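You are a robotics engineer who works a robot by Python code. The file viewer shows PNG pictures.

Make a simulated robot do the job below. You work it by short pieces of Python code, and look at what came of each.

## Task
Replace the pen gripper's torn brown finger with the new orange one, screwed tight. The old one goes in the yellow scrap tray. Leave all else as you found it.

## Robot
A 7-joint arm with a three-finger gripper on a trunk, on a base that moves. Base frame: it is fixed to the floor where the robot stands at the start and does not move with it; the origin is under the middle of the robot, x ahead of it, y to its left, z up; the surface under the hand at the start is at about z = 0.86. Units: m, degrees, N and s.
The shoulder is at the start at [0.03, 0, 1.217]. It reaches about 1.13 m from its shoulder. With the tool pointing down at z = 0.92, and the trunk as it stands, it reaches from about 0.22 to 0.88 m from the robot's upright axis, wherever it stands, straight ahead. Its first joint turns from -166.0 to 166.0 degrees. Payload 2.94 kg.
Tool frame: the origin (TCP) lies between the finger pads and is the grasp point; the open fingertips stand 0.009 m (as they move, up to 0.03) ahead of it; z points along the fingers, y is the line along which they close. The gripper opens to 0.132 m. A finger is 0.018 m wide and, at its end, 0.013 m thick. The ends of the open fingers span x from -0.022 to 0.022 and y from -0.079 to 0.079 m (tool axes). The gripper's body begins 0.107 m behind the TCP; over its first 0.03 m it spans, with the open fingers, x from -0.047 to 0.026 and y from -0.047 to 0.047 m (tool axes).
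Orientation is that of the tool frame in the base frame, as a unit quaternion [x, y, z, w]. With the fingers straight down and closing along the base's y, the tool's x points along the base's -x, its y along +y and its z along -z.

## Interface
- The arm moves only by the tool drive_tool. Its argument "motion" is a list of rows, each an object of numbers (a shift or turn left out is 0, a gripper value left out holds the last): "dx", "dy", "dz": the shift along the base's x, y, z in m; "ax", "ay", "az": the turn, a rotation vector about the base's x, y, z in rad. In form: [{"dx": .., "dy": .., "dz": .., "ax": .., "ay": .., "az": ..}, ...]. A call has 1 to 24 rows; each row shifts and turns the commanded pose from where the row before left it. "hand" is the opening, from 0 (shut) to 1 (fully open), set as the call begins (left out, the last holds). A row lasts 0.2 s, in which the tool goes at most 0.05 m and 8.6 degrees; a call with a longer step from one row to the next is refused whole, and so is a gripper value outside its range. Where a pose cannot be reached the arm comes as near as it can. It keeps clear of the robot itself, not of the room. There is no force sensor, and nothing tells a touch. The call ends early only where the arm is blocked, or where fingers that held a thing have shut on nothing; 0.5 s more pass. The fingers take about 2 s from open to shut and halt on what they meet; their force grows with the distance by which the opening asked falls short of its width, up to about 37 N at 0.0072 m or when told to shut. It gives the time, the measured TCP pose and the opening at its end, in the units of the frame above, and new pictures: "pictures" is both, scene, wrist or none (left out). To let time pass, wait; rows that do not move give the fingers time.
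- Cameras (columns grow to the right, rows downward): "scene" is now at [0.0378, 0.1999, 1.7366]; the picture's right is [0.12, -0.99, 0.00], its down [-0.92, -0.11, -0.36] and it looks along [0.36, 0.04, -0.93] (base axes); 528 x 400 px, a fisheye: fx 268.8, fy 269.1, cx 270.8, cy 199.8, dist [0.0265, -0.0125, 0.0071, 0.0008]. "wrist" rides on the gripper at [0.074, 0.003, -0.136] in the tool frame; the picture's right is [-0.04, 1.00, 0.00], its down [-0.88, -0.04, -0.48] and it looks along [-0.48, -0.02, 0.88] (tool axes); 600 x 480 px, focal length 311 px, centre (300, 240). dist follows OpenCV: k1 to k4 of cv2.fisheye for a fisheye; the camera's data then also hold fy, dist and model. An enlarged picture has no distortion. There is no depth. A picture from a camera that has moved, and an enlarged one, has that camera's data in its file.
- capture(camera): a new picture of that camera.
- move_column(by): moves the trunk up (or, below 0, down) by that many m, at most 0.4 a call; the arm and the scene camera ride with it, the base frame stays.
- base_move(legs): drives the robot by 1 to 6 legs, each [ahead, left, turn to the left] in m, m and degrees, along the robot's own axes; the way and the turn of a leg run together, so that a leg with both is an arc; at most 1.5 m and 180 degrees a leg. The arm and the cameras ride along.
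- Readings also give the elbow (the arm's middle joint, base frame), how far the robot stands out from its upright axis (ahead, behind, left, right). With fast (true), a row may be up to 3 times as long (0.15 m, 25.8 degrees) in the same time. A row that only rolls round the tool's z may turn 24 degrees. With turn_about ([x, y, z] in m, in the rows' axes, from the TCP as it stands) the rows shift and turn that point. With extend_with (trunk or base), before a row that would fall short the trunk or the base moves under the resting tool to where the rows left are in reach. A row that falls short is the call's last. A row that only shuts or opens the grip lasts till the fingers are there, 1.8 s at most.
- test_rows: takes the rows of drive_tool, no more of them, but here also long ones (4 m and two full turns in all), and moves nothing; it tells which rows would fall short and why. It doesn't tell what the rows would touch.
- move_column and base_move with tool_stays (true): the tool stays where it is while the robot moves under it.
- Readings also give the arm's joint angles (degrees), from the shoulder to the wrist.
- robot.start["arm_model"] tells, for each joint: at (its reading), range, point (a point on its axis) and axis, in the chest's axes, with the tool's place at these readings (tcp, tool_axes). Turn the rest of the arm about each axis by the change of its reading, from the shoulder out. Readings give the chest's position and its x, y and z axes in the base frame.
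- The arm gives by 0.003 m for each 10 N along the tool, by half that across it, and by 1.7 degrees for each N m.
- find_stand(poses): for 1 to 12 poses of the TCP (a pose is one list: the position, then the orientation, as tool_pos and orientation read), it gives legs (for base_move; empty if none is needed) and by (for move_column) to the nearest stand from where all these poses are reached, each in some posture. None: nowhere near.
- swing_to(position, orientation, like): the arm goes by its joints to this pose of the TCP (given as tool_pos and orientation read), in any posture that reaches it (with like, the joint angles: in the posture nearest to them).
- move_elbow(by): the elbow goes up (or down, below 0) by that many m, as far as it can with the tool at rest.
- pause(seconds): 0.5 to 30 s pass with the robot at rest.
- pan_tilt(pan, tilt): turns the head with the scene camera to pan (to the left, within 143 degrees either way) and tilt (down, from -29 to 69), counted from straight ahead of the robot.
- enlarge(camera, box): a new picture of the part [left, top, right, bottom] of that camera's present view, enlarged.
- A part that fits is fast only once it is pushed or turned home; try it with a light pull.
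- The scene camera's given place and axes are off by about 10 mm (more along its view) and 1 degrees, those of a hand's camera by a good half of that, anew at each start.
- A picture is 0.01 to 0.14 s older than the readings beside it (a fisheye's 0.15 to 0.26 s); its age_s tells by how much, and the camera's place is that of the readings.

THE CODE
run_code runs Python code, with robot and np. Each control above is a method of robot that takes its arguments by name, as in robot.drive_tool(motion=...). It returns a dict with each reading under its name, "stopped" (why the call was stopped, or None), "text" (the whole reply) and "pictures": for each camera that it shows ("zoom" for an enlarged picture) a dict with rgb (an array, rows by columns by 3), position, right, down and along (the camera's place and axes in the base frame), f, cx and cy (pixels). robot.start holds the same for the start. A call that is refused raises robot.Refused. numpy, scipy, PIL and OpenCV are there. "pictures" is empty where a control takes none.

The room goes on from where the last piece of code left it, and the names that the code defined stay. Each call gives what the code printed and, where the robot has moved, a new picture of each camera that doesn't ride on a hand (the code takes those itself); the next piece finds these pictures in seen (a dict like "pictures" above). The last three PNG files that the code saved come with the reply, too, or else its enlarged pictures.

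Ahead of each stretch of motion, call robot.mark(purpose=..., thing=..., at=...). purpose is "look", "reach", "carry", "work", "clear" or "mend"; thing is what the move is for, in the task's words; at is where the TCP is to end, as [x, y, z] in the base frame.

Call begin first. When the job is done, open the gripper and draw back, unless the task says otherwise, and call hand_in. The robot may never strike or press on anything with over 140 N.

Request:
begin()

```text
The code runs in /workdir/runs/start0.
time: 0.0
tool_pos: [0.5267, 0.0711, 1.1625]
orientation: [0.0, 1.0, -0.001, 0.0]
finger_gap: 0.1319
joint angles: [-8.0, -1.6, 27.4, 97.2, 0.0, 56.9, 8.0]
elbow: [0.1577, 0.0171, 1.6218]
trunk travel left (down, up): [-0.28, 0.26]
robot x, y, heading: [0.0004, 0.001, -0.1]
stands out: [0.582, 0.297, 0.282, 0.27]
chest position: [0.0051, 0.0018, 1.215]
chest axes: [[1.0, 0.0, -0.0037], [0.0, 1.0, -0.0014], [0.0037, 0.0014, 1.0]]
head pan, tilt: [6.9, 68.4]
at 0 s; pictures: scene
```

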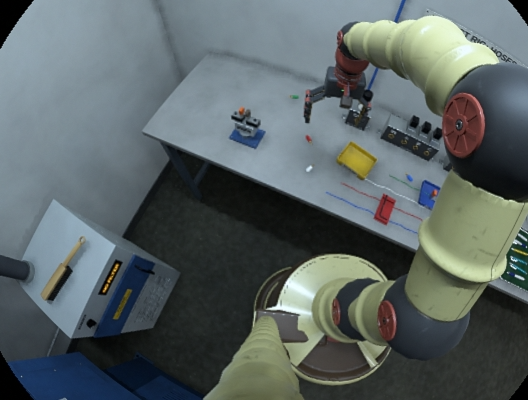

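```python
from PIL import Image
import cv2, json
print({k:(v if k!='pictures' else list(v)) for k,v in robot.start.items() if k!='text'})
def save(p,name): Image.fromarray(np.asarray(p['rgb']).astype(np.uint8)).save(name)
r=robot.enlarge(camera='scene',box=[215,90,295,160]); z1=r['pictures']['zoom']; save(z1,'a.png'); print({k:v for k,v in z1.items() if k!='rgb'}, z1['rgb'].shape)
r=robot.enlarge(camera='scene',box=[270,80,460,240]); z2=r['pictures']['zoom']; save(z2,'b.png')
r=robot.capture(camera='wrist'); w0=r['pictures']['wrist']; save(w0,'c.png'); print({k:v for k,v in w0.items() if k!='rgb'})
```

```text
{'stopped': None, 'time': 0.0, 'tool_pos': [0.5267, 0.0711, 1.1625], 'orientation': [0.0, 1.0, -0.001, 0.0], 'finger_gap': 0.1319, 'joint angles': [-8.0, -1.6, 27.4, 97.2, 0.0, 56.9, 8.0], 'elbow': [0.1577, 0.0171, 1.6218], 'trunk travel left (down, up)': [-0.28, 0.26], 'robot x, y, heading': [0.0004, 0.001, -0.1], 'stands out': [0.582, 0.297, 0.282, 0.27], 'chest position': [0.0051, 0.0018, 1.215], 'chest axes': [[1.0, 0.0, -0.0037], [0.0, 1.0, -0.0014], [0.0037, 0.0014, 1.0]], 'head pan, tilt': [6.9, 68.4], 'pictures': ['scene', 'wrist'], 'arm_model': {'at': [-8.03, -1.65, 27.43, 97.2, 0.0, 56.86, 8.03], 'range': [[-164.0, 164.0], [-84.0, 118.0], [-26.0, 95.0], [2.0, 147.0], [-164.0, 164.0], [-115.0, 115.0], [-172.0, 172.0]], 'point': [[0.0262, -0.0015, -0.1768], [0.0255, -0.0017, 0.0012], [0.0183, -0.0029, 0.2247], [0.151, 0.0156, 0.4084], [0.2833, 0.0343, 0.3719], [0.517, 0.0674, 0.22], [0.5174, 0.0676, 0.15]], 'axis': [[0.0037, 0.0014, -1.0], [-0.1397, 0.9902, 0.0009], [-0.1397, 0.9902, 0.0009], [-0.1397, 0.9902, 0.0009], [0.8326, 0.118, -0.5412], [-0.1398, 0.9902, 0.0009], [0.0064, 0.0018, -1.0]], 'slides': [False, False, False, False, False, False, False],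 'tcp': [0.5187, 0.0679, -0.048], 'tool_axes': [[-1.0, 0.0, -0.0064], [-0.0001, 1.0, 0.0018], [0.0064, 0.0018, -1.0]]}}
{'position': array([0.0378, 0.1999, 1.7366]), 'right': array([ 0.12  , -0.9928,  0.001 ]), 'down': array([-0.9247, -0.1121, -0.3638]), 'along': array([ 0.3613,  0.0428, -0.9315]), 'f': 1663.5, 'cx': 369.2, 'cy': 750.7, 'age_s': 0.175} (528, 528, 3)
{'position': array([0.4541, 0.0751, 1.299 ]), 'right': array([ 0.0432,  0.9991, -0.0015]), 'down': array([ 0.879 , -0.0373,  0.4756]), 'along': array([ 0.475 , -0.0219, -0.8797]), 'f': 311.0, 'cx': 300.0, 'cy': 240.0, 'age_s': 0.047}
at 0 s; pictures: a.png, b.png, c.png
```

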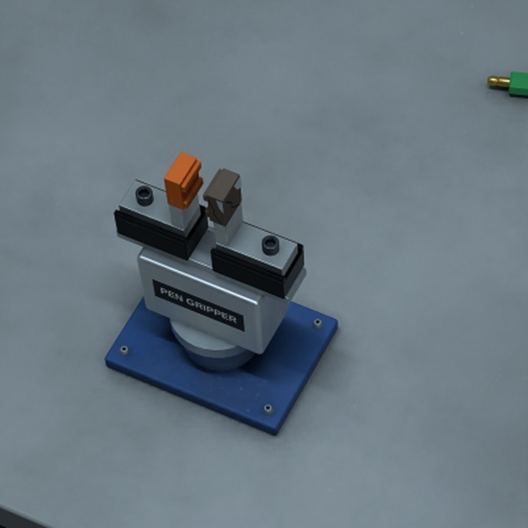

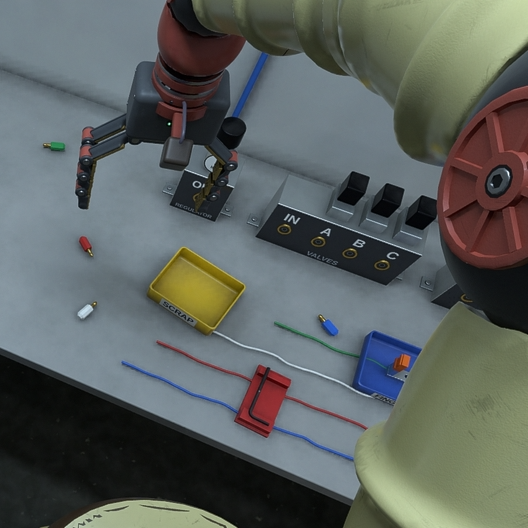

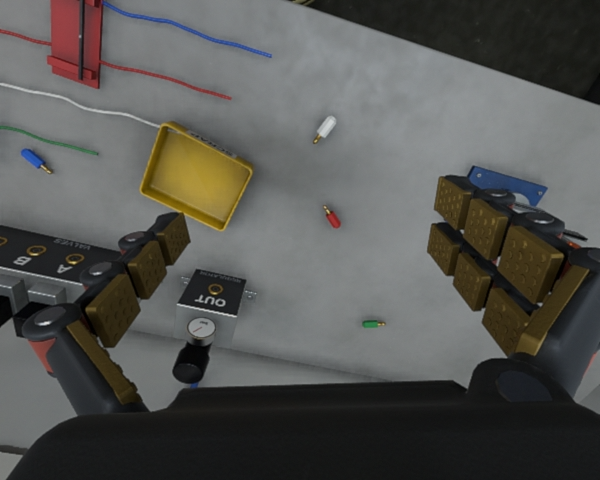

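```python
def zoom(cam,box,name=None):
    p=robot.enlarge(camera=cam,box=[int(b) for b in box])['pictures']['zoom']
    if name: save(p,name)
    return p
z3=zoom('scene',[228,102,264,138],'a.png')
z4=zoom('scene',[364,188,406,230],'b.png')
z5=zoom('scene',[408,174,452,218],'c.png')
for z in (z3,z4,z5): print({k:v for k,v in z.items() if k!='rgb'}, z['rgb'].shape)
S0=robot.start['pictures']['scene'];print({k:v for k,v in S0.items() if k!='rgb'})
```

```text
{'position': array([0.0378, 0.1999, 1.7366]), 'right': array([ 0.12  , -0.9928,  0.001 ]), 'down': array([-0.9247, -0.1121, -0.3638]), 'along': array([ 0.3613,  0.0428, -0.9315]), 'f': 1969.7, 'cx': 454.0, 'cy': 870.3, 'age_s': 0.175} (528, 528, 3)
{'position': array([0.0378, 0.1999, 1.7366]), 'right': array([ 0.12  , -0.9928,  0.001 ]), 'down': array([-0.9247, -0.1121, -0.3638]), 'along': array([ 0.3613,  0.0428, -0.9315]), 'f': 1969.7, 'cx': -631.5, 'cy': 190.0, 'age_s': 0.175} (528, 528, 3)
{'position': array([0.0378, 0.1999, 1.7366]), 'right': array([ 0.12  , -0.9928,  0.001 ]), 'down': array([-0.9247, -0.1121, -0.3638]), 'along': array([ 0.3613,  0.0428, -0.9315]), 'f': 1969.7, 'cx': -1062.7, 'cy': 296.5, 'age_s': 0.175} (528, 528, 3)
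{'position': array([0.0378, 0.1999, 1.7366]), 'right': array([ 0.12  , -0.9928,  0.001 ]), 'down': array([-0.9247, -0.1121, -0.3638]), 'along': array([ 0.3613,  0.0428, -0.9315]), 'f': 268.8, 'cx': 270.8, 'cy': 199.8, 'fy': 269.1, 'dist': array([ 0.0265, -0.0125,  0.0071,  0.0008]), 'model': 'fisheye', 'age_s': 0.175}
at 0 s; pictures: a.png, b.png, c.png
```

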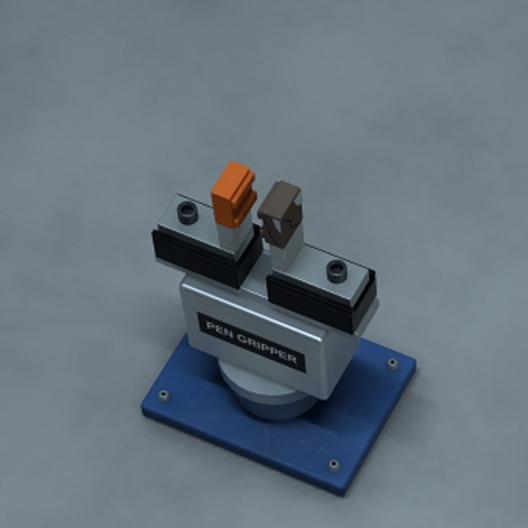

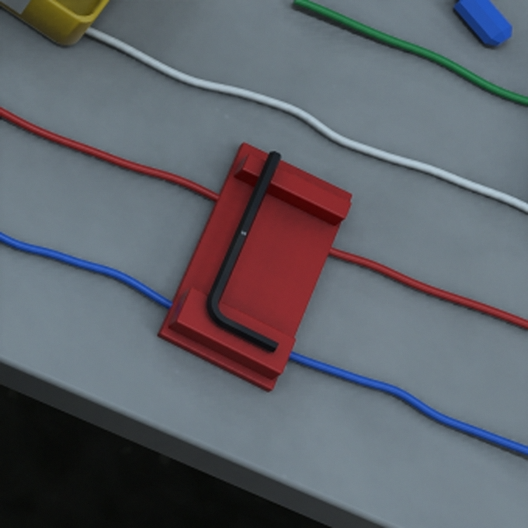

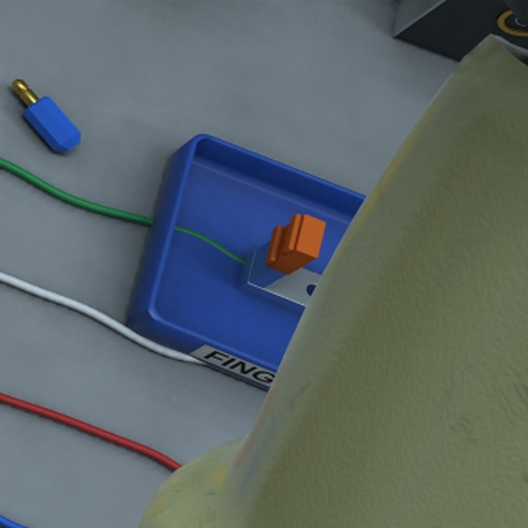

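```python
from scipy.spatial.transform import Rotation as Rot
np.set_printoptions(precision=4,suppress=True)
def ray(p,u,v):
    if p.get('model')=='fisheye':
        K=np.array([[p['f'],0,p['cx']],[0,p['fy'],p['cy']],[0,0,1]])
        x,y=cv2.fisheye.undistortPoints(np.array([[[u,v]]],float),K,np.array(p['dist'],float))[0,0]
    else: x,y=(u-p['cx'])/p['f'],(v-p['cy'])/p['f']
    d=np.array(p['along'])+x*np.array(p['right'])+y*np.array(p['down'])
    return np.array(p['position'],float),d/np.linalg.norm(d)
def onz(p,u,v,z):
    o,d=ray(p,u,v); return o+d*(z-o[2])/d[2]
def tri(*obs):
    A=np.zeros((3,3));b=np.zeros(3);R=[]
    for p,u,v in obs:
        o,d=ray(p,u,v);M=np.eye(3)-np.outer(d,d);A+=M;b+=M@o;R.append((o,M))
    X=np.linalg.solve(A,b); return X,[round(float(np.linalg.norm(M@(X-o))),4) for o,M in R]
def proj(p,X):
    d=np.array(X,float)-p['position'];c=np.array([d@p['right'],d@p['down'],d@p['along']])
    if p.get('model')=='fisheye':
        K=np.array([[p['f'],0,p['cx']],[0,p['fy'],p['cy']],[0,0,1]])
        return cv2.fisheye.distortPoints(np.array([[c[:2]/c[2]]]),K,np.array(p['dist'],float))[0,0]
    return np.array([p['cx']+p['f']*c[0]/c[2],p['cy']+p['f']*c[1]/c[2]])
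print('red plug',tri((z2,86,244),(w0,334,219)))
print('white plug',tri((z2,85,312),(w0,327,126)))
print('green plug',tri((z2,57,147),(w0,370,324)))
print('blue plug',tri((z2,330,327),(w0,33,158)))
print('red wire end',tri((z2,158,343),(w0,231,98)))
print('blue wire end',tri((z2,123,363),(w0,272,56)))
print('green wire end',tri((z2,276,324),(w0,99,154)))
print('key end',tri((z4,275,154),(w0,81,79)))
for n,(u,v) in dict(a=(141,408),b=(343,491),c=(416,357)).items(): print(n,onz(z3,u,v,0.868))
for n,(u,v) in dict(a=(159,334),b=(272,389),c=(352,196),d=(243,143)).items(): print(n,onz(z4,u,v,0.864))
print('edge',onz(S0,143,132,.86),onz(S0,410,250,.86),onz(S0,208,54,.86))
wz=zoom('wrist',[20,0,140,100],'a.png')
z6=zoom('scene',[400,0,528,110],'b.png')
z7=zoom('scene',[440,200,528,320],'c.png')
```

```text
red plug (array([0.6652, 0.1201, 0.8407]), [0.0002, 0.0002])
white plug (array([0.5224, 0.1108, 0.8446]), [0.002, 0.002])
green plug (array([0.8862, 0.1915, 0.8434]), [0.0041, 0.0041])
blue plug (array([ 0.5423, -0.3036,  0.8561]), [0.0044, 0.0044])
red wire end (array([ 0.481 , -0.0172,  0.8414]), [0.0022, 0.0022])
blue wire end (array([0.4353, 0.0415, 0.8443]), [0.0016, 0.0016])
green wire end (array([ 0.5453, -0.2204,  0.839 ]), [0.0035, 0.0035])
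key end (array([ 0.4488, -0.193 ,  0.8647]), [0.0041, 0.0041])
a [0.6118 0.4328 0.868 ]
b [0.5748 0.3212 0.868 ]
c [0.6606 0.2945 0.868 ]
a [ 0.3493 -0.1316  0.864 ]
b [ 0.329  -0.1823  0.864 ]
c [ 0.4295 -0.2244  0.864 ]
d [ 0.4509 -0.1741  0.864 ]
edge [0.623  0.8255 0.86  ] [ 0.2463 -0.2782  0.86  ] [1.1395 0.6585 0.86  ]
at 0 s; pictures: a.png, b.png, c.png
```

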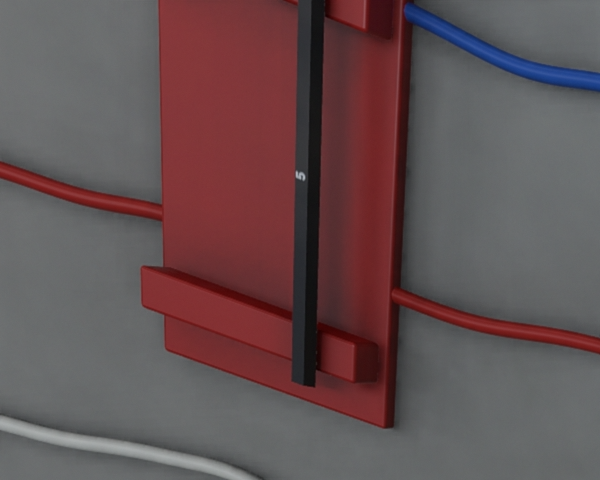

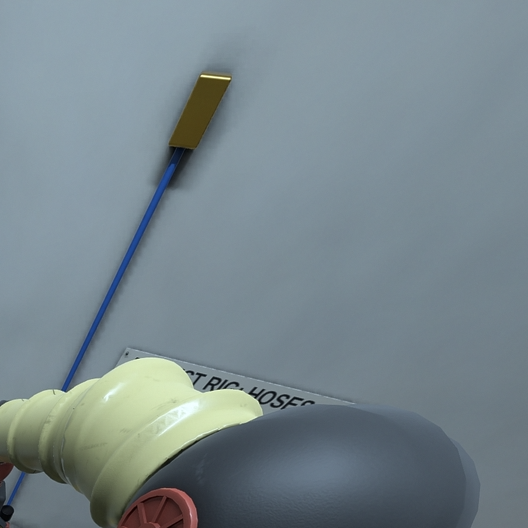

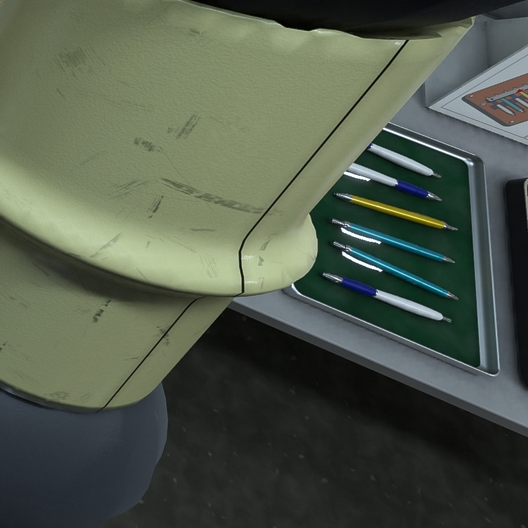

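```python
g1=zoom('scene',[295,60,385,135],'a.png')
g2=zoom('wrist',[410,160,600,370],'b.png')
g3=zoom('wrist',[40,200,220,370],'c.png')
```

```text
at 0 s; pictures: a.png, b.png, c.png
```

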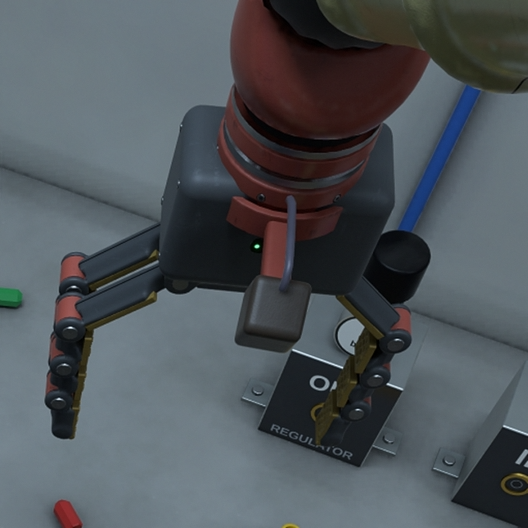

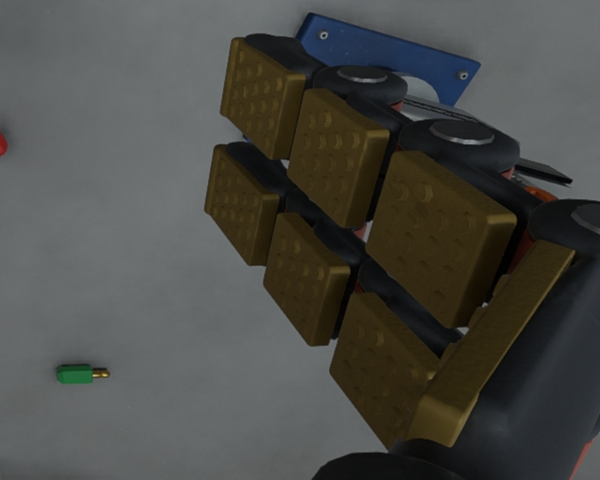

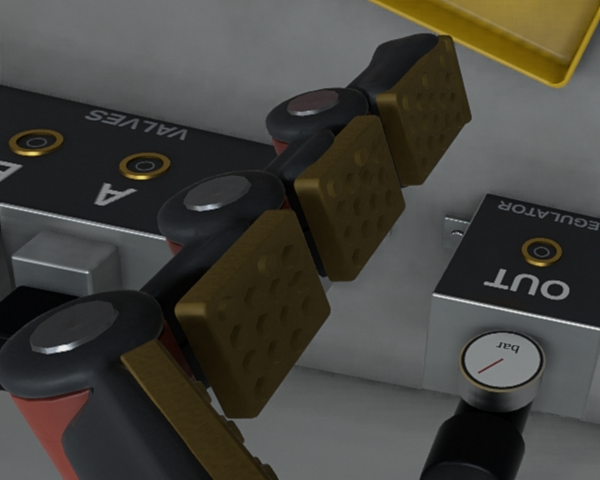

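```python
st=robot.start
def pose(r): return np.array(r['tool_pos'],float),Rot.from_quat(r['orientation']).as_matrix()
def intool(p,r):
    t,R=pose(r); q=dict(p); q['position']=R.T@(p['position']-t)
    for k in('right','down','along'): q[k]=R.T@p[k]
    return q
def onplane(p,u,v,n,c):
    o,d=ray(p,u,v); n=np.array(n,float); return o+d*(c-o@n)/(d@n)
q=intool(g2,st); print(q['position'],q['right'],q['down'],q['along'])
for uv in [(233,38),(220,112),(268,158),(288,74),(216,145),(205,208),(250,265),(266,197),(305,90),(287,174),(346,229),(367,129),(394,153),(366,248),(453,328),(499,214)]: print(uv,onplane(q,*uv,[0,1,0],.066))
q=intool(g3,st)
for uv in [(452,37),(471,118),(424,183),(404,94),(379,116),(405,203),(350,281),(320,179),(295,210),(330,311),(256,417),(196,305)]: print(uv,onplane(q,*uv,[0,1,0],-.066))
AM=st['arm_model']
def fk(j,chest=None,axes=None,full=False):
    R=np.eye(3);t=np.zeros(3);pts=[]
    for i in range(7):
        p=np.array(AM['point'][i]);a=np.array(AM['axis'][i]);a/=np.linalg.norm(a)
        pts.append(R@p+t)
        Ri=Rot.from_rotvec(a*np.radians(j[i]-AM['at'][i])).as_matrix()
        t=t+R@(p-Ri@p);R=R@Ri
    P=R@np.array(AM['tcp'])+t;T=R@np.array(AM['tool_axes']).T
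    C=np.array(st['chest axes'] if axes is None else axes).T;c=np.array(st['chest position'] if chest is None else chest)
    if full: return C@P+c,C@T,[C@p+c for p in pts]
    return C@P+c,C@T
print(fk(st['joint angles'],full=True))
r=robot.capture(camera='wrist'); print(r.keys()); print(r['text'])
```

```text
[ 0.0726  0.0037 -0.1365] [-0.0432  0.9991 -0.0005] [-0.879  -0.0383 -0.4755] [-0.475  -0.0201  0.8797]
(233, 38) [0.0275 0.066  0.0031]
(220, 112) [0.0114 0.066  0.0032]
(268, 158) [ 0.012   0.066  -0.0198]
(288, 74) [ 0.0283  0.066  -0.0204]
(216, 145) [0.0041 0.066  0.0023]
(205, 208) [-0.0117  0.066   0.0023]
(250, 265) [-0.0105  0.066  -0.0217]
(266, 197) [ 0.005   0.066  -0.0221]
(305, 90) [ 0.0278  0.066  -0.0267]
(287, 174) [ 0.0125  0.066  -0.0271]
(346, 229) [ 0.0131  0.066  -0.046 ]
(367, 129) [ 0.0287  0.066  -0.0444]
(394, 153) [ 0.0282  0.066  -0.0511]
(366, 248) [ 0.0132  0.066  -0.0513]
(453, 328) [ 0.0139  0.066  -0.0697]
(499, 214) [ 0.0299  0.066  -0.0697]
(452, 37) [ 0.0041 -0.066   0.0282]
(471, 118) [-0.0146 -0.066   0.0279]
(424, 183) [-0.0133 -0.066   0.0006]
(404, 94) [ 0.0044 -0.066   0.0023]
(379, 116) [ 0.0055 -0.066  -0.008 ]
(405, 203) [-0.012  -0.066  -0.0079]
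(350, 281) [-0.0114 -0.066  -0.03  ]
(320, 179) [ 0.0064 -0.066  -0.0288]
(295, 210) [ 0.0062 -0.066  -0.0364]
(330, 311) [-0.0114 -0.066  -0.0369]
(256, 417) [-0.0109 -0.066  -0.0573]
(196, 305) [ 0.0083 -0.066  -0.0584]
(array([0.5236, 0.0694, 1.1648]), array([[-1.    , -0.0001,  0.0017],
       [-0.    ,  1.    ,  0.0003],
       [-0.0017,  0.0003, -1.    ]]), [array([0.0306, 0.0001, 1.0381]), array([0.0306, 0.0001, 1.2161]), array([ 0.0244, -0.0008,  1.4396]), array([0.1579, 0.0179, 1.6228]), array([0.29  , 0.0365, 1.5857]), array([0.5231, 0.0693, 1.4328]), array([0.5232, 0.0694, 1.3628])])
dict_keys(['stopped', 'text', 'taken', 'pictures'])
taken
at 0 s; pictures: none, as the robot has not moved
```

```python
for z in (0.96,0.98,1.0,1.02): print(z,onz(z3,262,239.5,z),onz(z3,337,269,z),onz(z3,187,210,z))
for uv in [(275,154),(211,314),(276,347)]: print(onz(z4,*uv,0.872))
print('new finger',onz(z5,247,284,0.865),onz(z5,312,290,0.865))
print('scrap',[onz(z2,*uv,0.88) for uv in [(183,247),(245,285),(209,334),(149,291)]])
cur=dict(st)
def Rz(d): return Rot.from_euler('z',d,degrees=True).as_matrix()
def Rax(a,d): a=np.array(a,float); return Rot.from_rotvec(a/np.linalg.norm(a)*np.radians(d)).as_matrix()
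RD=np.array([[-1,0,0],[0,1,0],[0,0,-1.]])
def row(p0,R0,p1,R1):
    d=np.array(p1)-p0;w=Rot.from_matrix(R1@R0.T).as_rotvec()
    return dict(dx=float(d[0]),dy=float(d[1]),dz=float(d[2]),ax=float(w[0]),ay=float(w[1]),az=float(w[2]))
def rows_of(P,start):
    out=[];p0,R0=start
    for p,R in P: out.append(row(p0,R0,p,R));p0,R0=np.array(p),R
    return out
# key frame: a = long arm, s = short leg.  pick-up with roll
def Rpick(yaw,roll): return Rz(yaw)@Rax([1,0,0],-roll)@RD
def Ruse(phi,roll): return Rz(phi)@Rax([1,0,0],90-roll)@RD
print(Rpick(-23,30),Ruse(-109,30))
scr=np.array([0.625,0.33,0.99])
for roll in (0,30):
  for seq in ([-109,-140,-170,-200,-230],[-109,-80,-50,-20,10]):
    P=[([0.40,-0.17,0.895],Rpick(-23,roll)),([0.42,-0.15,1.05],Rpick(-23,roll))]
    for phi in seq:
        R=Ruse(phi,roll);a=Rz(phi)@[1,0,0]
        P.append((scr+[0,0,.027]+a*.045-R[:,2]*.022,R))
    t=robot.test_rows(motion=rows_of(P,pose(cur)));print(roll,seq,t['text'])
```

```text
0.96 [0.653  0.3671 0.96  ] [0.6402 0.3286 0.96  ] [0.6661 0.4061 0.96  ]
0.98 [0.6372 0.3628 0.98  ] [0.6247 0.3253 0.98  ] [0.6499 0.4008 0.98  ]
1.0 [0.6214 0.3585 1.    ] [0.6092 0.322  1.    ] [0.6337 0.3955 1.    ]
1.02 [0.6055 0.3542 1.02  ] [0.5937 0.3187 1.02  ] [0.6175 0.3901 1.02  ]
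[ 0.4432 -0.1855  0.872 ]
[ 0.359  -0.1526  0.872 ]
[ 0.3466 -0.1815  0.872 ]
new finger [ 0.4574 -0.3789  0.865 ] [ 0.4579 -0.4093  0.865 ]
scrap [array([ 0.6517, -0.0447,  0.88  ]), array([ 0.5881, -0.1495,  0.88  ]), array([ 0.4881, -0.0881,  0.88  ]), array([0.5568, 0.0116, 0.88  ])]
[[-0.9205  0.3384 -0.1954]
 [ 0.3907  0.7972 -0.4603]
 [ 0.     -0.5    -0.866 ]] [[ 0.3256  0.4728  0.8188]
 [ 0.9455 -0.1628 -0.282 ]
 [ 0.      0.866  -0.5   ]]
0 [-109, -140, -170, -200, -230] would fall short: row 5, 6, 7 (row 5: joint 6 at its end (1 is at the shoulder); short by 0.005 m and 6.0 degrees; no clear posture reaches the last pose from here; it does with the base 0.212 m ahead and 0.212 to the left and the trunk moved by 0.15; with extend_with the robot looks for a place from which the rows are in reach)
0 [-109, -80, -50, -20, 10] every row is in reach
30 [-109, -140, -170, -200, -230] would fall short: row 3, 4, 5, 6, 7 (row 3: joint 3, 7 at its end (1 is at the shoulder); short by 0.106 m and 26.0 degrees; no clear posture reaches the last pose from here; it does with the base 0.2 m ahead and 0.0 to the left; with extend_with the robot looks for a place from which the rows are in reach)
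30 [-109, -80, -50, -20, 10] would fall short: row 3, 4, 5, 6 (row 3: joint 3, 7 at its end (1 is at the shoulder); short by 0.106 m and 26.0 degrees; another posture of the arm reaches the last pose; with extend_with the robot looks for a place from which the rows are in reach)
at 0 s; pictures: scene
```

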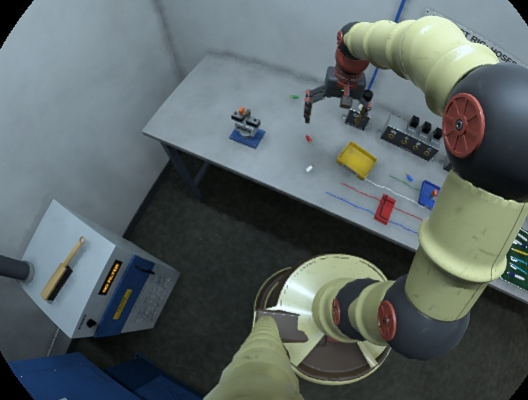

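```python
LOG=[]   # (reading, wrist picture)
LOG.append((dict(st),w0))
cmd=list(pose(cur))
def interp(p0,R0,p1,R1,step=0.04,ang=7.5,n=None):
    w=Rot.from_matrix(R1@R0.T).as_rotvec();p1=np.array(p1,float)
    if n is None: n=int(max(1,np.ceil(np.linalg.norm(p1-p0)/step-1e-9),np.ceil(np.degrees(np.linalg.norm(w))/ang-1e-9)))
    return [(p0+(p1-p0)*k/n,Rot.from_rotvec(w*k/n).as_matrix()@R0) for k in range(1,n+1)]
def show(r): print('t',r['time'],'pos',r['tool_pos'],'gap',r['finger_gap'],'J',r['joint angles'],'stop',r['stopped'])
def drive(P,hand=None,pics=None,quiet=False):
    global cur,cmd
    for i in range(0,len(P),24):
        Q=P[i:i+24];kw=dict(motion=rows_of(Q,cmd))
        if hand is not None and i==0: kw['hand']=float(hand)
        if pics and i+24>=len(P): kw['pictures']=pics
        r=robot.drive_tool(**kw);cur=r;cmd=[np.array(Q[-1][0],float),Q[-1][1]]
        p,R=pose(r)
        if not quiet or r['stopped']:
            show(r);print('   err mm',(p-cmd[0])*1e3,'deg',np.degrees(Rot.from_matrix(R@cmd[1].T).as_rotvec()))
        if r['stopped']: print(r['text']);raise RuntimeError('stopped')
    if 'wrist' in r['pictures']: LOG.append((r,r['pictures']['wrist']))
    return r
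def path(*W,step=0.04,ang=7.5,start=None):
    P=[];p,R=cmd if start is None else start
    for w in W:
        R1=R if w[1] is None else w[1]
        P+=interp(p,R,w[0],R1,w[2] if len(w)>2 else step,ang);p,R=P[-1]
    return P
robot.mark(purpose='reach',thing='hex key',at=[0.40,-0.17,0.89])
r=drive(path(([0.47,-0.05,1.12],Rpick(-14,5))),hand=0.2,pics='both');print(r['text'])
w1=r['pictures']['wrist'];save(w1,'a.png');r1=r
r=drive(path(([0.425,-0.135,1.01],Rpick(-22,14))),pics='both')
w2=r['pictures']['wrist'];save(w2,'b.png');r2=r
```

```text
t 1.4 pos [0.4713, -0.0518, 1.1199] gap 0.0533 J [4.1, -7.2, 31.5, 106.3, -5.7, 50.2, 13.6] stop None
   err mm [ 1.3 -1.8 -0.1] deg [ 0.3723 -0.0783  0.0907]
time: 1.4
tool_pos: [0.4713, -0.0518, 1.1199]
orientation: [0.121, 0.992, -0.04, -0.005]
finger_gap: 0.0533
joint angles: [4.1, -7.2, 31.5, 106.3, -5.7, 50.2, 13.6]
elbow: [0.1307, -0.0052, 1.6254]
joints allow a turn about the tool's z of: [150.0, -180.0]
trunk travel left (down, up): [-0.28, 0.26]
robot x, y, heading: [0.0004, 0.001, -0.1]
stands out: [0.526, 0.297, 0.28, 0.27]
chest position: [0.0024, 0.0001, 1.2167]
chest axes: [[1.0, 0.0001, -0.0029], [-0.0001, 1.0, -0.0003], [0.0029, 0.0003, 1.0]]
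head pan, tilt: [6.9, 68.4]
t 3.8 pos [0.4245, -0.1367, 1.0111] gap 0.026 J [10.5, -3.0, 40.3, 108.8, -22.2, 38.6, 29.4] stop None
   err mm [-0.5 -1.7  1.1] deg [-0.1617  0.0075  0.0436]
at 4 s; pictures: scene, a.png, b.png
```

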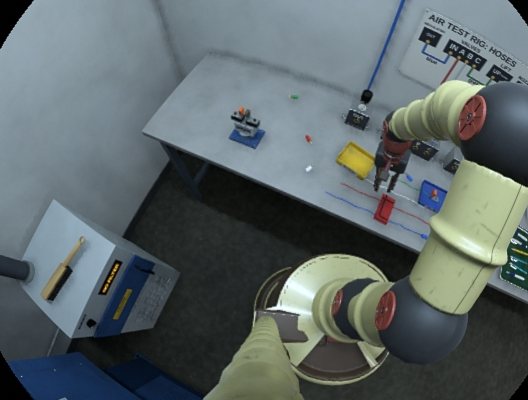

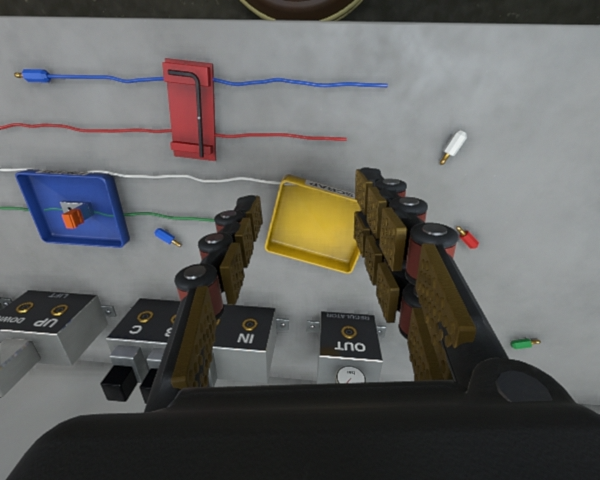

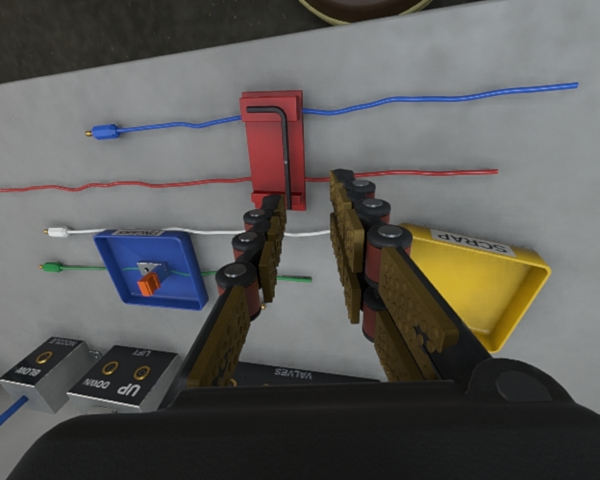

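```python
print(r2['text'])
k2=zoom('wrist',[195,85,355,215],'a.png')
n2=zoom('wrist',[100,235,200,315],'b.png')
f2=zoom('wrist',[240,160,390,280],'c.png')
w2b=robot.capture(camera='wrist')['pictures']['wrist']
for p in (w1,w2,w2b,k2): print({k:v for k,v in p.items() if k!='rgb'})
for p,r in((w0,st),(w1,r1),(w2,r2)):
    q=intool(p,r);print(q['position'],q['right'],q['down'],q['along'])
```

```text
time: 3.8
tool_pos: [0.4245, -0.1367, 1.0111]
orientation: [0.189, 0.974, -0.121, -0.023]
finger_gap: 0.026
joint angles: [10.5, -3.0, 40.3, 108.8, -22.2, 38.6, 29.4]
elbow: [0.1837, -0.0296, 1.593]
joints allow a turn about the tool's z of: [140.0, -200.0]
trunk travel left (down, up): [-0.28, 0.26]
robot x, y, heading: [0.0004, 0.001, -0.1]
stands out: [0.506, 0.297, 0.28, 0.27]
chest position: [0.0029, 0.0001, 1.2167]
chest axes: [[1.0, 0.0, -0.0033], [0.0, 1.0, -0.0003], [0.0033, 0.0003, 1.0]]
head pan, tilt: [6.9, 68.4]
{'position': array([ 0.4022, -0.0208,  1.2545]), 'right': array([ 0.2821,  0.956 , -0.0803]), 'down': array([ 0.8533, -0.2118,  0.4764]), 'along': array([ 0.4384, -0.2028, -0.8756]), 'f': 311.0, 'cx': 300.0, 'cy': 240.0, 'age_s': 0.03}
{'position': array([ 0.3697, -0.0742,  1.1421]), 'right': array([ 0.403 ,  0.883 , -0.2407]), 'down': array([ 0.8437, -0.2566,  0.4715]), 'along': array([ 0.3546, -0.3931, -0.8484]), 'f': 311.0, 'cx': 300.0, 'cy': 240.0, 'age_s': 0.03}
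{'position': array([ 0.3697, -0.0742,  1.1421]), 'right': array([ 0.403 ,  0.883 , -0.2407]), 'down': array([ 0.8437, -0.2566,  0.4715]), 'along': array([ 0.3546, -0.3931, -0.8484]), 'f': 311.0, 'cx': 300.0, 'cy': 240.0, 'age_s': 0.03}
{'position': array([ 0.3697, -0.0742,  1.1421]), 'right': array([ 0.403 ,  0.883 , -0.2407]), 'down': array([ 0.8437, -0.2566,  0.4715]), 'along': array([ 0.3546, -0.3931, -0.8484]), 'f': 1148.4, 'cx': 392.3, 'cy': 572.3, 'age_s': 0.03}
[ 0.0726  0.0037 -0.1365] [-0.0432  0.9991 -0.0005] [-0.879  -0.0383 -0.4755] [-0.475  -0.0201  0.8797]
[ 0.0746  0.0026 -0.1352] [-0.044   0.999  -0.0002] [-0.8791 -0.0389 -0.475 ] [-0.4745 -0.0207  0.88  ]
[ 0.0741  0.0043 -0.1363] [-0.0434  0.9991 -0.0037] [-0.8789 -0.04   -0.4753] [-0.4751 -0.0174  0.8798]
at 4 s; pictures: a.png, b.png, c.png
```

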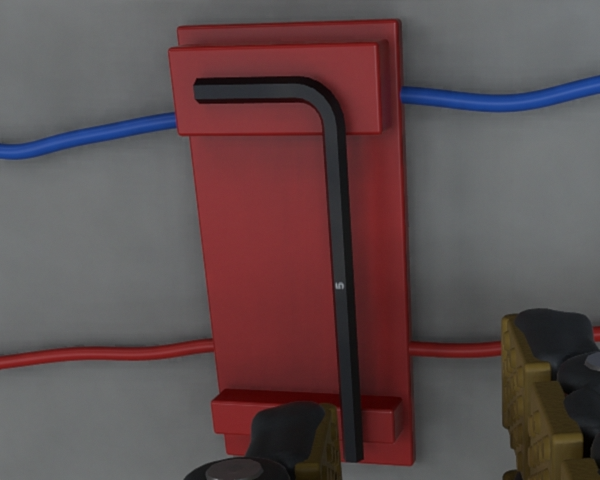

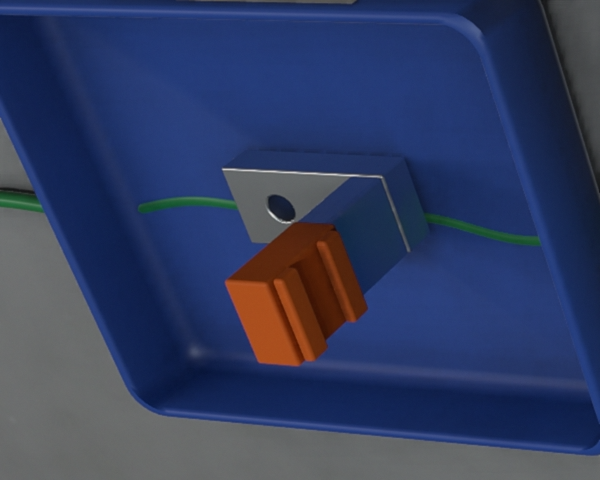

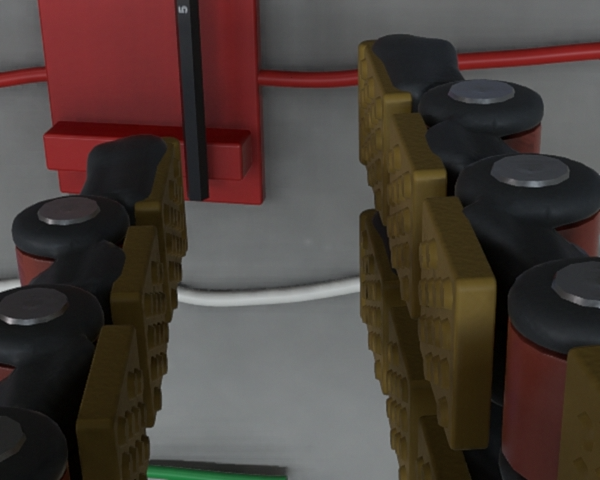

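```python
s2n=zoom('scene',[410,174,452,216],'a.png')
s2f=zoom('scene',[362,165,418,228],'b.png')
s2w=zoom('scene',[400,0,528,110],'c.png')
print({k:v for k,v in s2f.items() if k!='rgb'})
```

```text
{'position': array([0.0371, 0.198 , 1.7368]), 'right': array([ 0.12  , -0.9928, -0.0001]), 'down': array([-0.9245, -0.1117, -0.3643]), 'along': array([ 0.3617,  0.0438, -0.9313]), 'f': 1969.7, 'cx': -681.9, 'cy': 290.9, 'age_s': 0.158}
at 4 s; pictures: a.png, b.png, c.png
```

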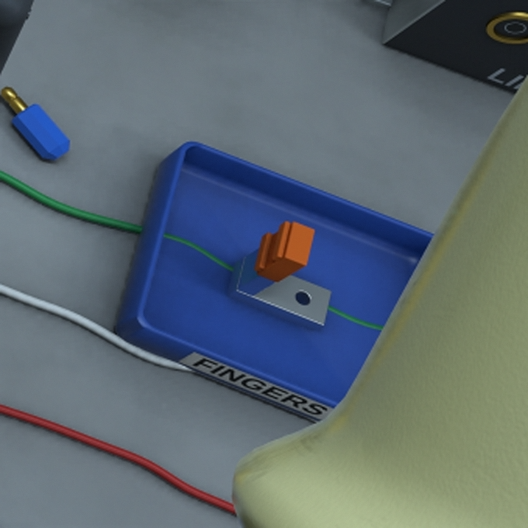

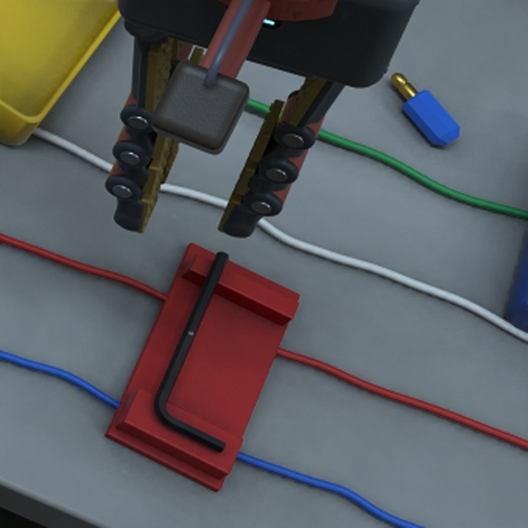

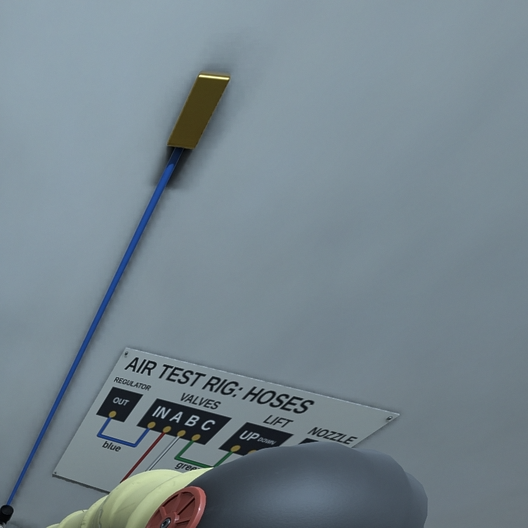

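```python
def camR(p):
    M=np.array([p['right'],p['down'],p['along']]).T;U,_,V=np.linalg.svd(M);return U@V
C=[(w0,st,pose(st)),(w1,r1,(np.array([0.47,-0.05,1.12]),Rpick(-14,5))),(w2,r2,(np.array([0.425,-0.135,1.01]),Rpick(-22,14)))]
for p,r,(t,R) in C:
    print('cmd',R.T@(p['position']-t),Rot.from_matrix(R.T@camR(p)).as_euler('zyx',degrees=True))
for p,r,_ in C:
    t,R=pose(r);print('read',R.T@(p['position']-t),Rot.from_matrix(R.T@camR(p)).as_euler('zyx',degrees=True))
for p,r,_ in C:
    t,R=fk(r['joint angles'],r['chest position'],r['chest axes']);print('fk',t,R.T@(p['position']-t),Rot.from_matrix(R.T@camR(p)).as_euler('zyx',degrees=True))
for p,r,_ in C:
    t,R=fk(r['joint angles'],r2['chest position'],r2['chest axes']);print('fk0',t,R.T@(p['position']-t),Rot.from_matrix(R.T@camR(p)).as_euler('zyx',degrees=True))
for r in (st,r1,r2): print({k:v for k,v in r['pictures']['scene'].items() if k in('position','right','down','along')})
```

```text
cmd [ 0.0726  0.0037 -0.1365] [ 92.8147 -28.361    1.3102]
cmd [ 0.0729  0.0002 -0.135 ] [ 92.7626 -28.3255   0.9187]
cmd [ 0.074   0.0026 -0.1368] [ 92.7961 -28.4254   1.2715]
read [ 0.0726  0.0037 -0.1365] [ 92.8147 -28.361    1.3102]
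read [ 0.0746  0.0026 -0.1352] [ 92.8668 -28.3298   1.3483]
read [ 0.0741  0.0043 -0.1363] [ 92.8279 -28.3622   1.1339]
fk [0.5236 0.0694 1.1648] [ 0.0693  0.0058 -0.1343] [ 92.8153 -28.2657   1.4396]
fk [ 0.4647 -0.0533  1.1223] [ 0.0682  0.0063 -0.1332] [ 92.7401 -28.1969   1.5571]
fk [ 0.42   -0.1382  1.0141] [ 0.0701  0.0089 -0.1343] [ 92.8691 -28.1821   1.5083]
fk0 [0.5214 0.0677 1.1668] [ 0.067   0.0076 -0.1323] [ 92.8144 -28.2428   1.5022]
fk0 [ 0.4651 -0.0533  1.1221] [ 0.0687  0.0062 -0.1334] [ 92.7363 -28.2196   1.5497]
fk0 [ 0.42   -0.1382  1.0141] [ 0.0701  0.0089 -0.1343] [ 92.8691 -28.1821   1.5083]
{'position': array([0.0378, 0.1999, 1.7366]), 'right': array([ 0.12  , -0.9928,  0.001 ]), 'down': array([-0.9247, -0.1121, -0.3638]), 'along': array([ 0.3613,  0.0428, -0.9315])}
{'position': array([0.0364, 0.198 , 1.7368]), 'right': array([ 0.1201, -0.9928,  0.    ]), 'down': array([-0.9244, -0.1118, -0.3647]), 'along': array([ 0.362 ,  0.0438, -0.9311])}
{'position': array([0.0371, 0.198 , 1.7368]), 'right': array([ 0.12  , -0.9928, -0.0001]), 'down': array([-0.9245, -0.1117, -0.3643]), 'along': array([ 0.3617,  0.0438, -0.9313])}
at 4 s; pictures: none, as the robot has not moved
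```

```python
def hires(box=(0,0,600,480),s=3):
    w,h=600//s,480//s;x0,y0,x1,y1=box
    nx,ny=int(np.ceil((x1-x0)/w)),int(np.ceil((y1-y0)/h))
    x0=int(min(max(x0,0),600-nx*w));y0=int(min(max(y0,0),480-ny*h))
    im=np.zeros((ny*480,nx*600,3),np.uint8)
    for i in range(nx):
        for j in range(ny):
            p=zoom('wrist',[x0+i*w,y0+j*h,x0+(i+1)*w,y0+(j+1)*h]);im[j*480:(j+1)*480,i*600:(i+1)*600]=p['rgb']
            if i==0 and j==0: q=dict(p)
    q['rgb']=im;return q
H2=hires(s=2);save(H2,'a.png')
sift=cv2.SIFT_create(contrastThreshold=0.008)
def feats(p,up=1):
    g=cv2.cvtColor(np.asarray(p['rgb']).astype(np.uint8),cv2.COLOR_RGB2GRAY)
    if up!=1: g=cv2.resize(g,None,fx=up,fy=up,interpolation=cv2.INTER_CUBIC)
    k,d=sift.detectAndCompute(g,None);return (np.array([x.pt for x in k])+0.25)/up,d
def match(pa,fa,pb,fb,tol=0.006):
    m=cv2.BFMatcher().knnMatch(fa[1],fb[1],k=2);out=[]
    for a,b in m:
        if a.distance<0.75*b.distance:
            ua,ub=fa[0][a.queryIdx],fb[0][a.trainIdx];X,e=tri((pa,*ua),(pb,*ub))
            if max(e)<tol and 0.82<X[2]<0.95: out.append((ua,ub,X,e[0]))
    return out
F0,F1,F2=feats(w0,2),feats(w1,2),feats(H2)
M01,M12,M02=match(w0,F0,w1,F1),match(w1,F1,H2,F2),match(w0,F0,H2,F2)
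for M in (M01,M12,M02): print(len(M),np.median([m[3] for m in M]),np.percentile([m[2][2] for m in M],[10,30,50,90]))
```

```text
69 0.0003 [0.8439 0.8491 0.8545 0.9169]
26 0.0005 [0.8382 0.8455 0.8546 0.8749]
1 0.0006 [0.8495 0.8495 0.8495 0.8495]
at 4 s; pictures: a.png
```

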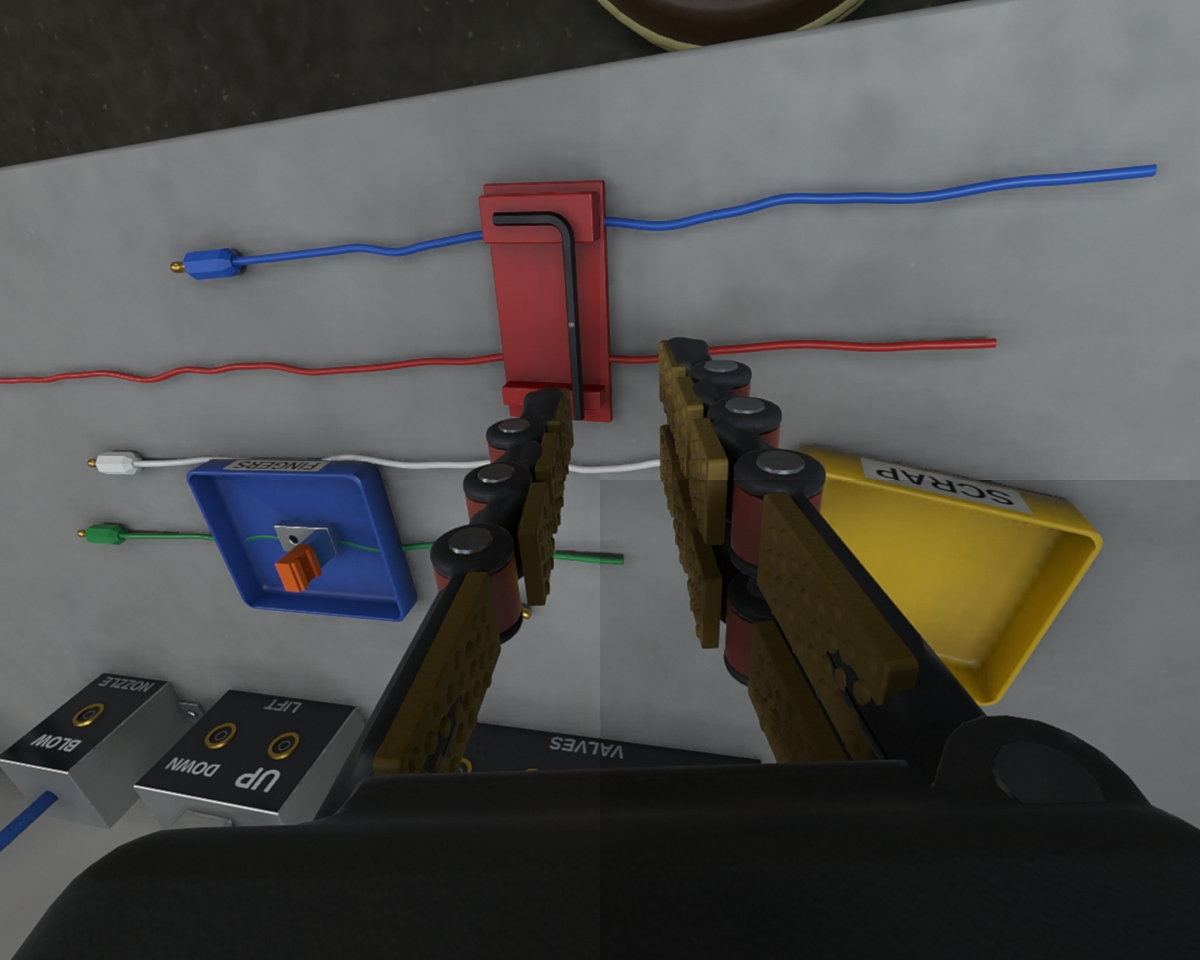

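```python
def grid(p,name,step=50,up=1,gain=1.0,pts=None,lines=None,gamma=1.0):
    im=np.asarray(p['rgb']).astype(float);im=np.clip(255*(im/255)**gamma*gain,0,255).astype(np.uint8)
    if up!=1: im=cv2.resize(im,None,fx=up,fy=up,interpolation=cv2.INTER_CUBIC)
    im=np.ascontiguousarray(im)
    f=lambda X: tuple(int(round((c*up-0.5)*16)) for c in proj(p,X))
    for X in (pts if pts is not None else []): cv2.circle(im,f(X),40,(0,255,0),1,cv2.LINE_AA,4)
    for L in (lines or []):
        for A,B in zip(L[:-1],L[1:]): cv2.line(im,f(A),f(B),(0,255,255),1,cv2.LINE_AA,4)
    Image.fromarray(im).save(name)
ft2=hires([255,160,355,320],6);grid(ft2,'a.png',gamma=0.6)
kk2=hires([222,70,322,230],6);grid(kk2,'b.png',gamma=0.7)
print({k:v for k,v in ft2.items() if k in('f','cx','cy')})
```

```text
{'f': 1866.1, 'cx': 270.0, 'cy': 480.0}
at 4 s; pictures: a.png, b.png
```

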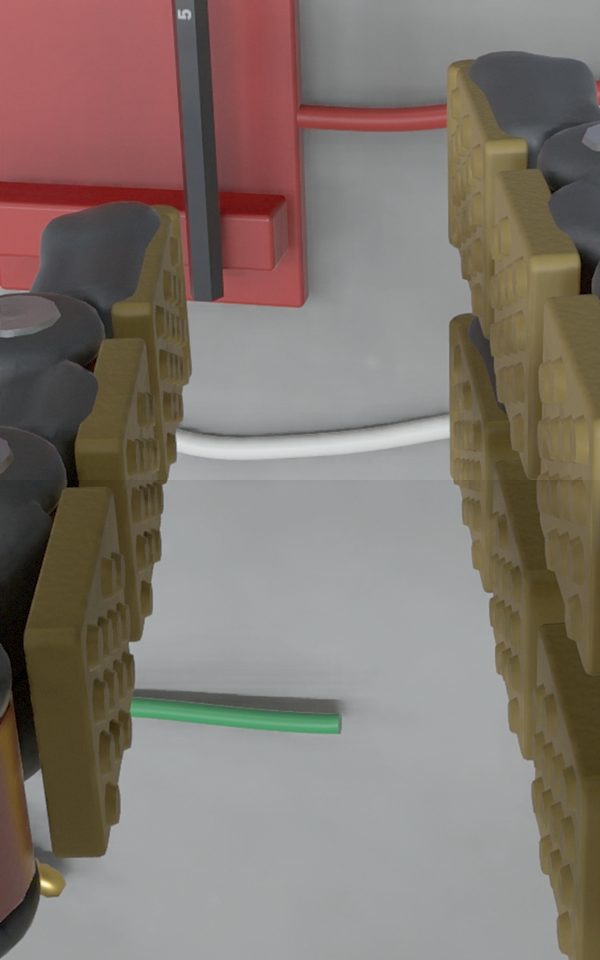

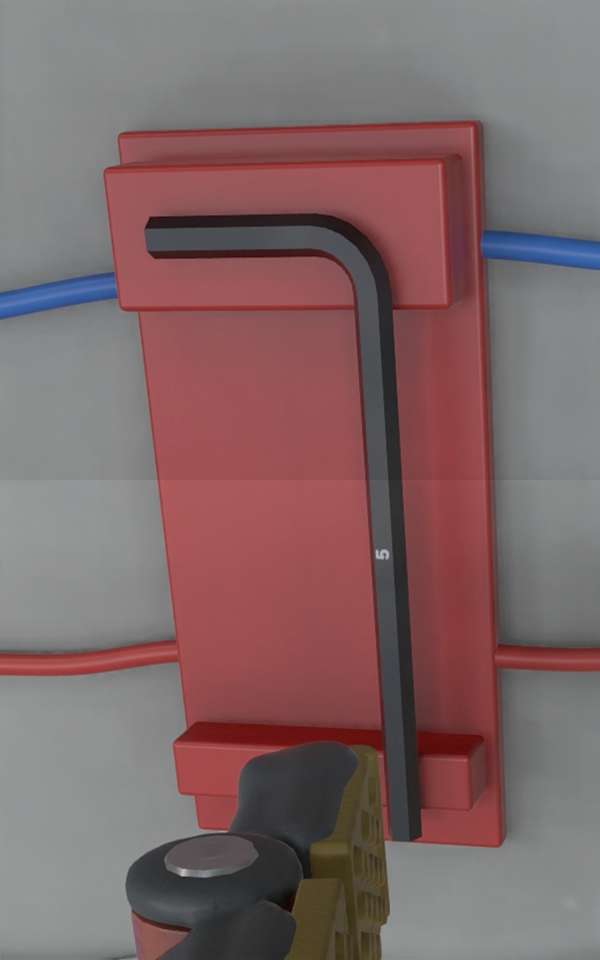

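```python
from scipy.optimize import least_squares
# nominal (given) mount
TC0=np.array([0.0739,0.0033,-0.1362]);RC0=Rot.from_euler('zyx',[92.82,-28.36,1.27],degrees=True).as_matrix()
def nrm(p,u,v): return np.array([(u-p['cx'])/p['f'],(v-p['cy'])/p['f']])
# (pic, state, side, finger x, edge sign, station 0..5, u, v)
PADS=[(g2,0,1,1,1,0,233,38),(g2,0,1,1,-1,0,220,112),(g2,0,1,1,-1,1,268,158),(g2,0,1,1,1,1,288,74),(g2,0,1,-1,1,0,216,145),(g2,0,1,-1,-1,0,205,208),(g2,0,1,-1,-1,1,250,265),(g2,0,1,-1,1,1,266,197),(g2,0,1,1,1,2,305,90),(g2,0,1,1,-1,2,287,174),(g2,0,1,1,-1,3,346,229),(g2,0,1,1,1,3,367,129),(g2,0,1,1,1,4,394,153),(g2,0,1,1,-1,4,366,248),(g2,0,1,1,-1,5,453,328),(g2,0,1,1,1,5,499,214),
(g3,0,-1,0,1,0,452,37),(g3,0,-1,0,-1,0,471,118),(g3,0,-1,0,-1,1,424,183),(g3,0,-1,0,1,1,404,94),(g3,0,-1,0,1,2,379,116),(g3,0,-1,0,-1,2,405,203),(g3,0,-1,0,-1,3,350,281),(g3,0,-1,0,1,3,320,179),(g3,0,-1,0,1,4,295,210),(g3,0,-1,0,-1,4,330,311),(g3,0,-1,0,-1,5,256,417),(g3,0,-1,0,1,5,196,305),
(ft2,1,1,1,1,0,449,64),(ft2,1,1,1,-1,0,449,243),(ft2,1,1,1,1,1,487,143),(ft2,1,1,1,1,2,494,172),(ft2,1,1,1,1,3,532,257),(ft2,1,1,1,1,4,545,299),(ft2,1,1,-1,1,0,450,319),(ft2,1,1,-1,-1,0,451,480),
(ft2,1,-1,0,1,0,178,209),(ft2,1,-1,0,-1,0,189,380),(ft2,1,-1,0,1,1,153,307),(ft2,1,-1,0,1,2,143,340),(ft2,1,-1,0,1,3,121,443),(ft2,1,-1,0,1,4,112,489),(ft2,1,-1,0,1,5,80,630),(ft2,1,-1,0,-1,5,104,855)]
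def padres(dc,dw,g):
    Rc=RC0@Rot.from_rotvec(dw).as_matrix();tc=TC0+RC0@dc;res=[]
    for p,s,side,fx_,e,k,u,v in PADS:
        zs=np.r_[0,g[0:5]][k];tip=[0.009,g[5]][s];gap=[0.1319,0.026][s]
        X=np.array([fx_*g[6]+e*g[7],side*(gap/2+g[8]+g[9+s]*zs),tip-zs]);c=Rc.T@(X-tc)
        res+=list((c[:2]/c[2]-nrm(p,u,v))*p['f']/2.5)
    return res
G0=np.array([.025,.033,.053,.06,.08,.029,.013,.0085,0,0,0])
def f(x): return np.r_[padres(x[:3],x[3:6],x[6:]),x[:3]/.006,x[3:6]/.011,(x[12]-.013)/.0005,x[14]/.0007]
s=least_squares(f,np.r_[np.zeros(6),G0],x_scale=1e-3);sd=np.sqrt(np.diag(np.linalg.inv(s.jac.T@s.jac)))
print('pads only',s.x[:3]*1e3,np.degrees(s.x[3:6]),s.x[6:],np.std(s.fun));print(sd[:3]*1e3,np.degrees(sd[3:6]),sd[6:])
V=[w0,w1,H2];MM=[(0,1,M01),(1,2,M12),(0,2,M02)]
def f2_(x):
    res=list(f(x[:17]));cams=[]
    for i,p in enumerate(V):
        e=x[17+6*i:23+6*i];R=camR(p);cams.append((p['position']+R@x[:3]+e[:3],Rot.from_rotvec(e[3:]).as_matrix()@R@Rot.from_rotvec(x[3:6]).as_matrix()));res+=list(e[:3]/.0006)+list(e[3:]/.0012)
    for i,j,M in MM:
        for ua,ub,_,_ in M:
            a=cams[i][1]@np.r_[nrm(V[i],*ua),1];b=cams[j][1]@np.r_[nrm(V[j],*ub),1];n=np.cross(a,b);n/=np.linalg.norm(n)
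            res.append(n@(cams[i][0]-cams[j][0])/.0007)
    return np.array(res)
s2=least_squares(f2_,np.r_[s.x,np.zeros(18)],x_scale=1e-3,loss='soft_l1');sd=np.sqrt(np.diag(np.linalg.inv(s2.jac.T@s2.jac)))
print('joint',s2.x[:3]*1e3,np.degrees(s2.x[3:6]),s2.x[6:17]);print(sd[:3]*1e3,np.degrees(sd[3:6]));print(s2.x[17:].reshape(3,6)*1e3,np.median(abs(s2.fun[-90:])))
```

```text
pads only [-3.6427  5.8125 -5.2406] [ 0.1421 -0.4585  0.3102] [0.0236 0.0306 0.0496 0.0564 0.0755 0.0296 0.0131 0.0089 0.0004 0.0451
 0.0347] 0.8738968852637928
[0.2947 0.9857 0.6095] [0.3139 0.1076 0.0714] [0.0005 0.0005 0.0006 0.0007 0.0007 0.0003 0.0001 0.0001 0.0001 0.0079
 0.0025]
joint [-3.6807  6.4087 -4.9899] [ 0.314  -0.4354  0.3332] [0.0239 0.031  0.0499 0.0568 0.0758 0.0296 0.013  0.0088 0.0003 0.0393
 0.0342]
[0.3314 0.8042 0.7133] [0.2534 0.1195 0.0834]
[[-0.2732 -0.1789  0.0065 -0.2052  0.9913  0.0463]
 [ 0.1084  0.9451 -0.0782  0.9979 -0.4243 -0.6399]
 [ 0.1461 -0.404   0.0715 -0.4638 -0.2712  0.4074]] 0.5911279455918521
at 4 s; pictures: none, as the robot has not moved
```

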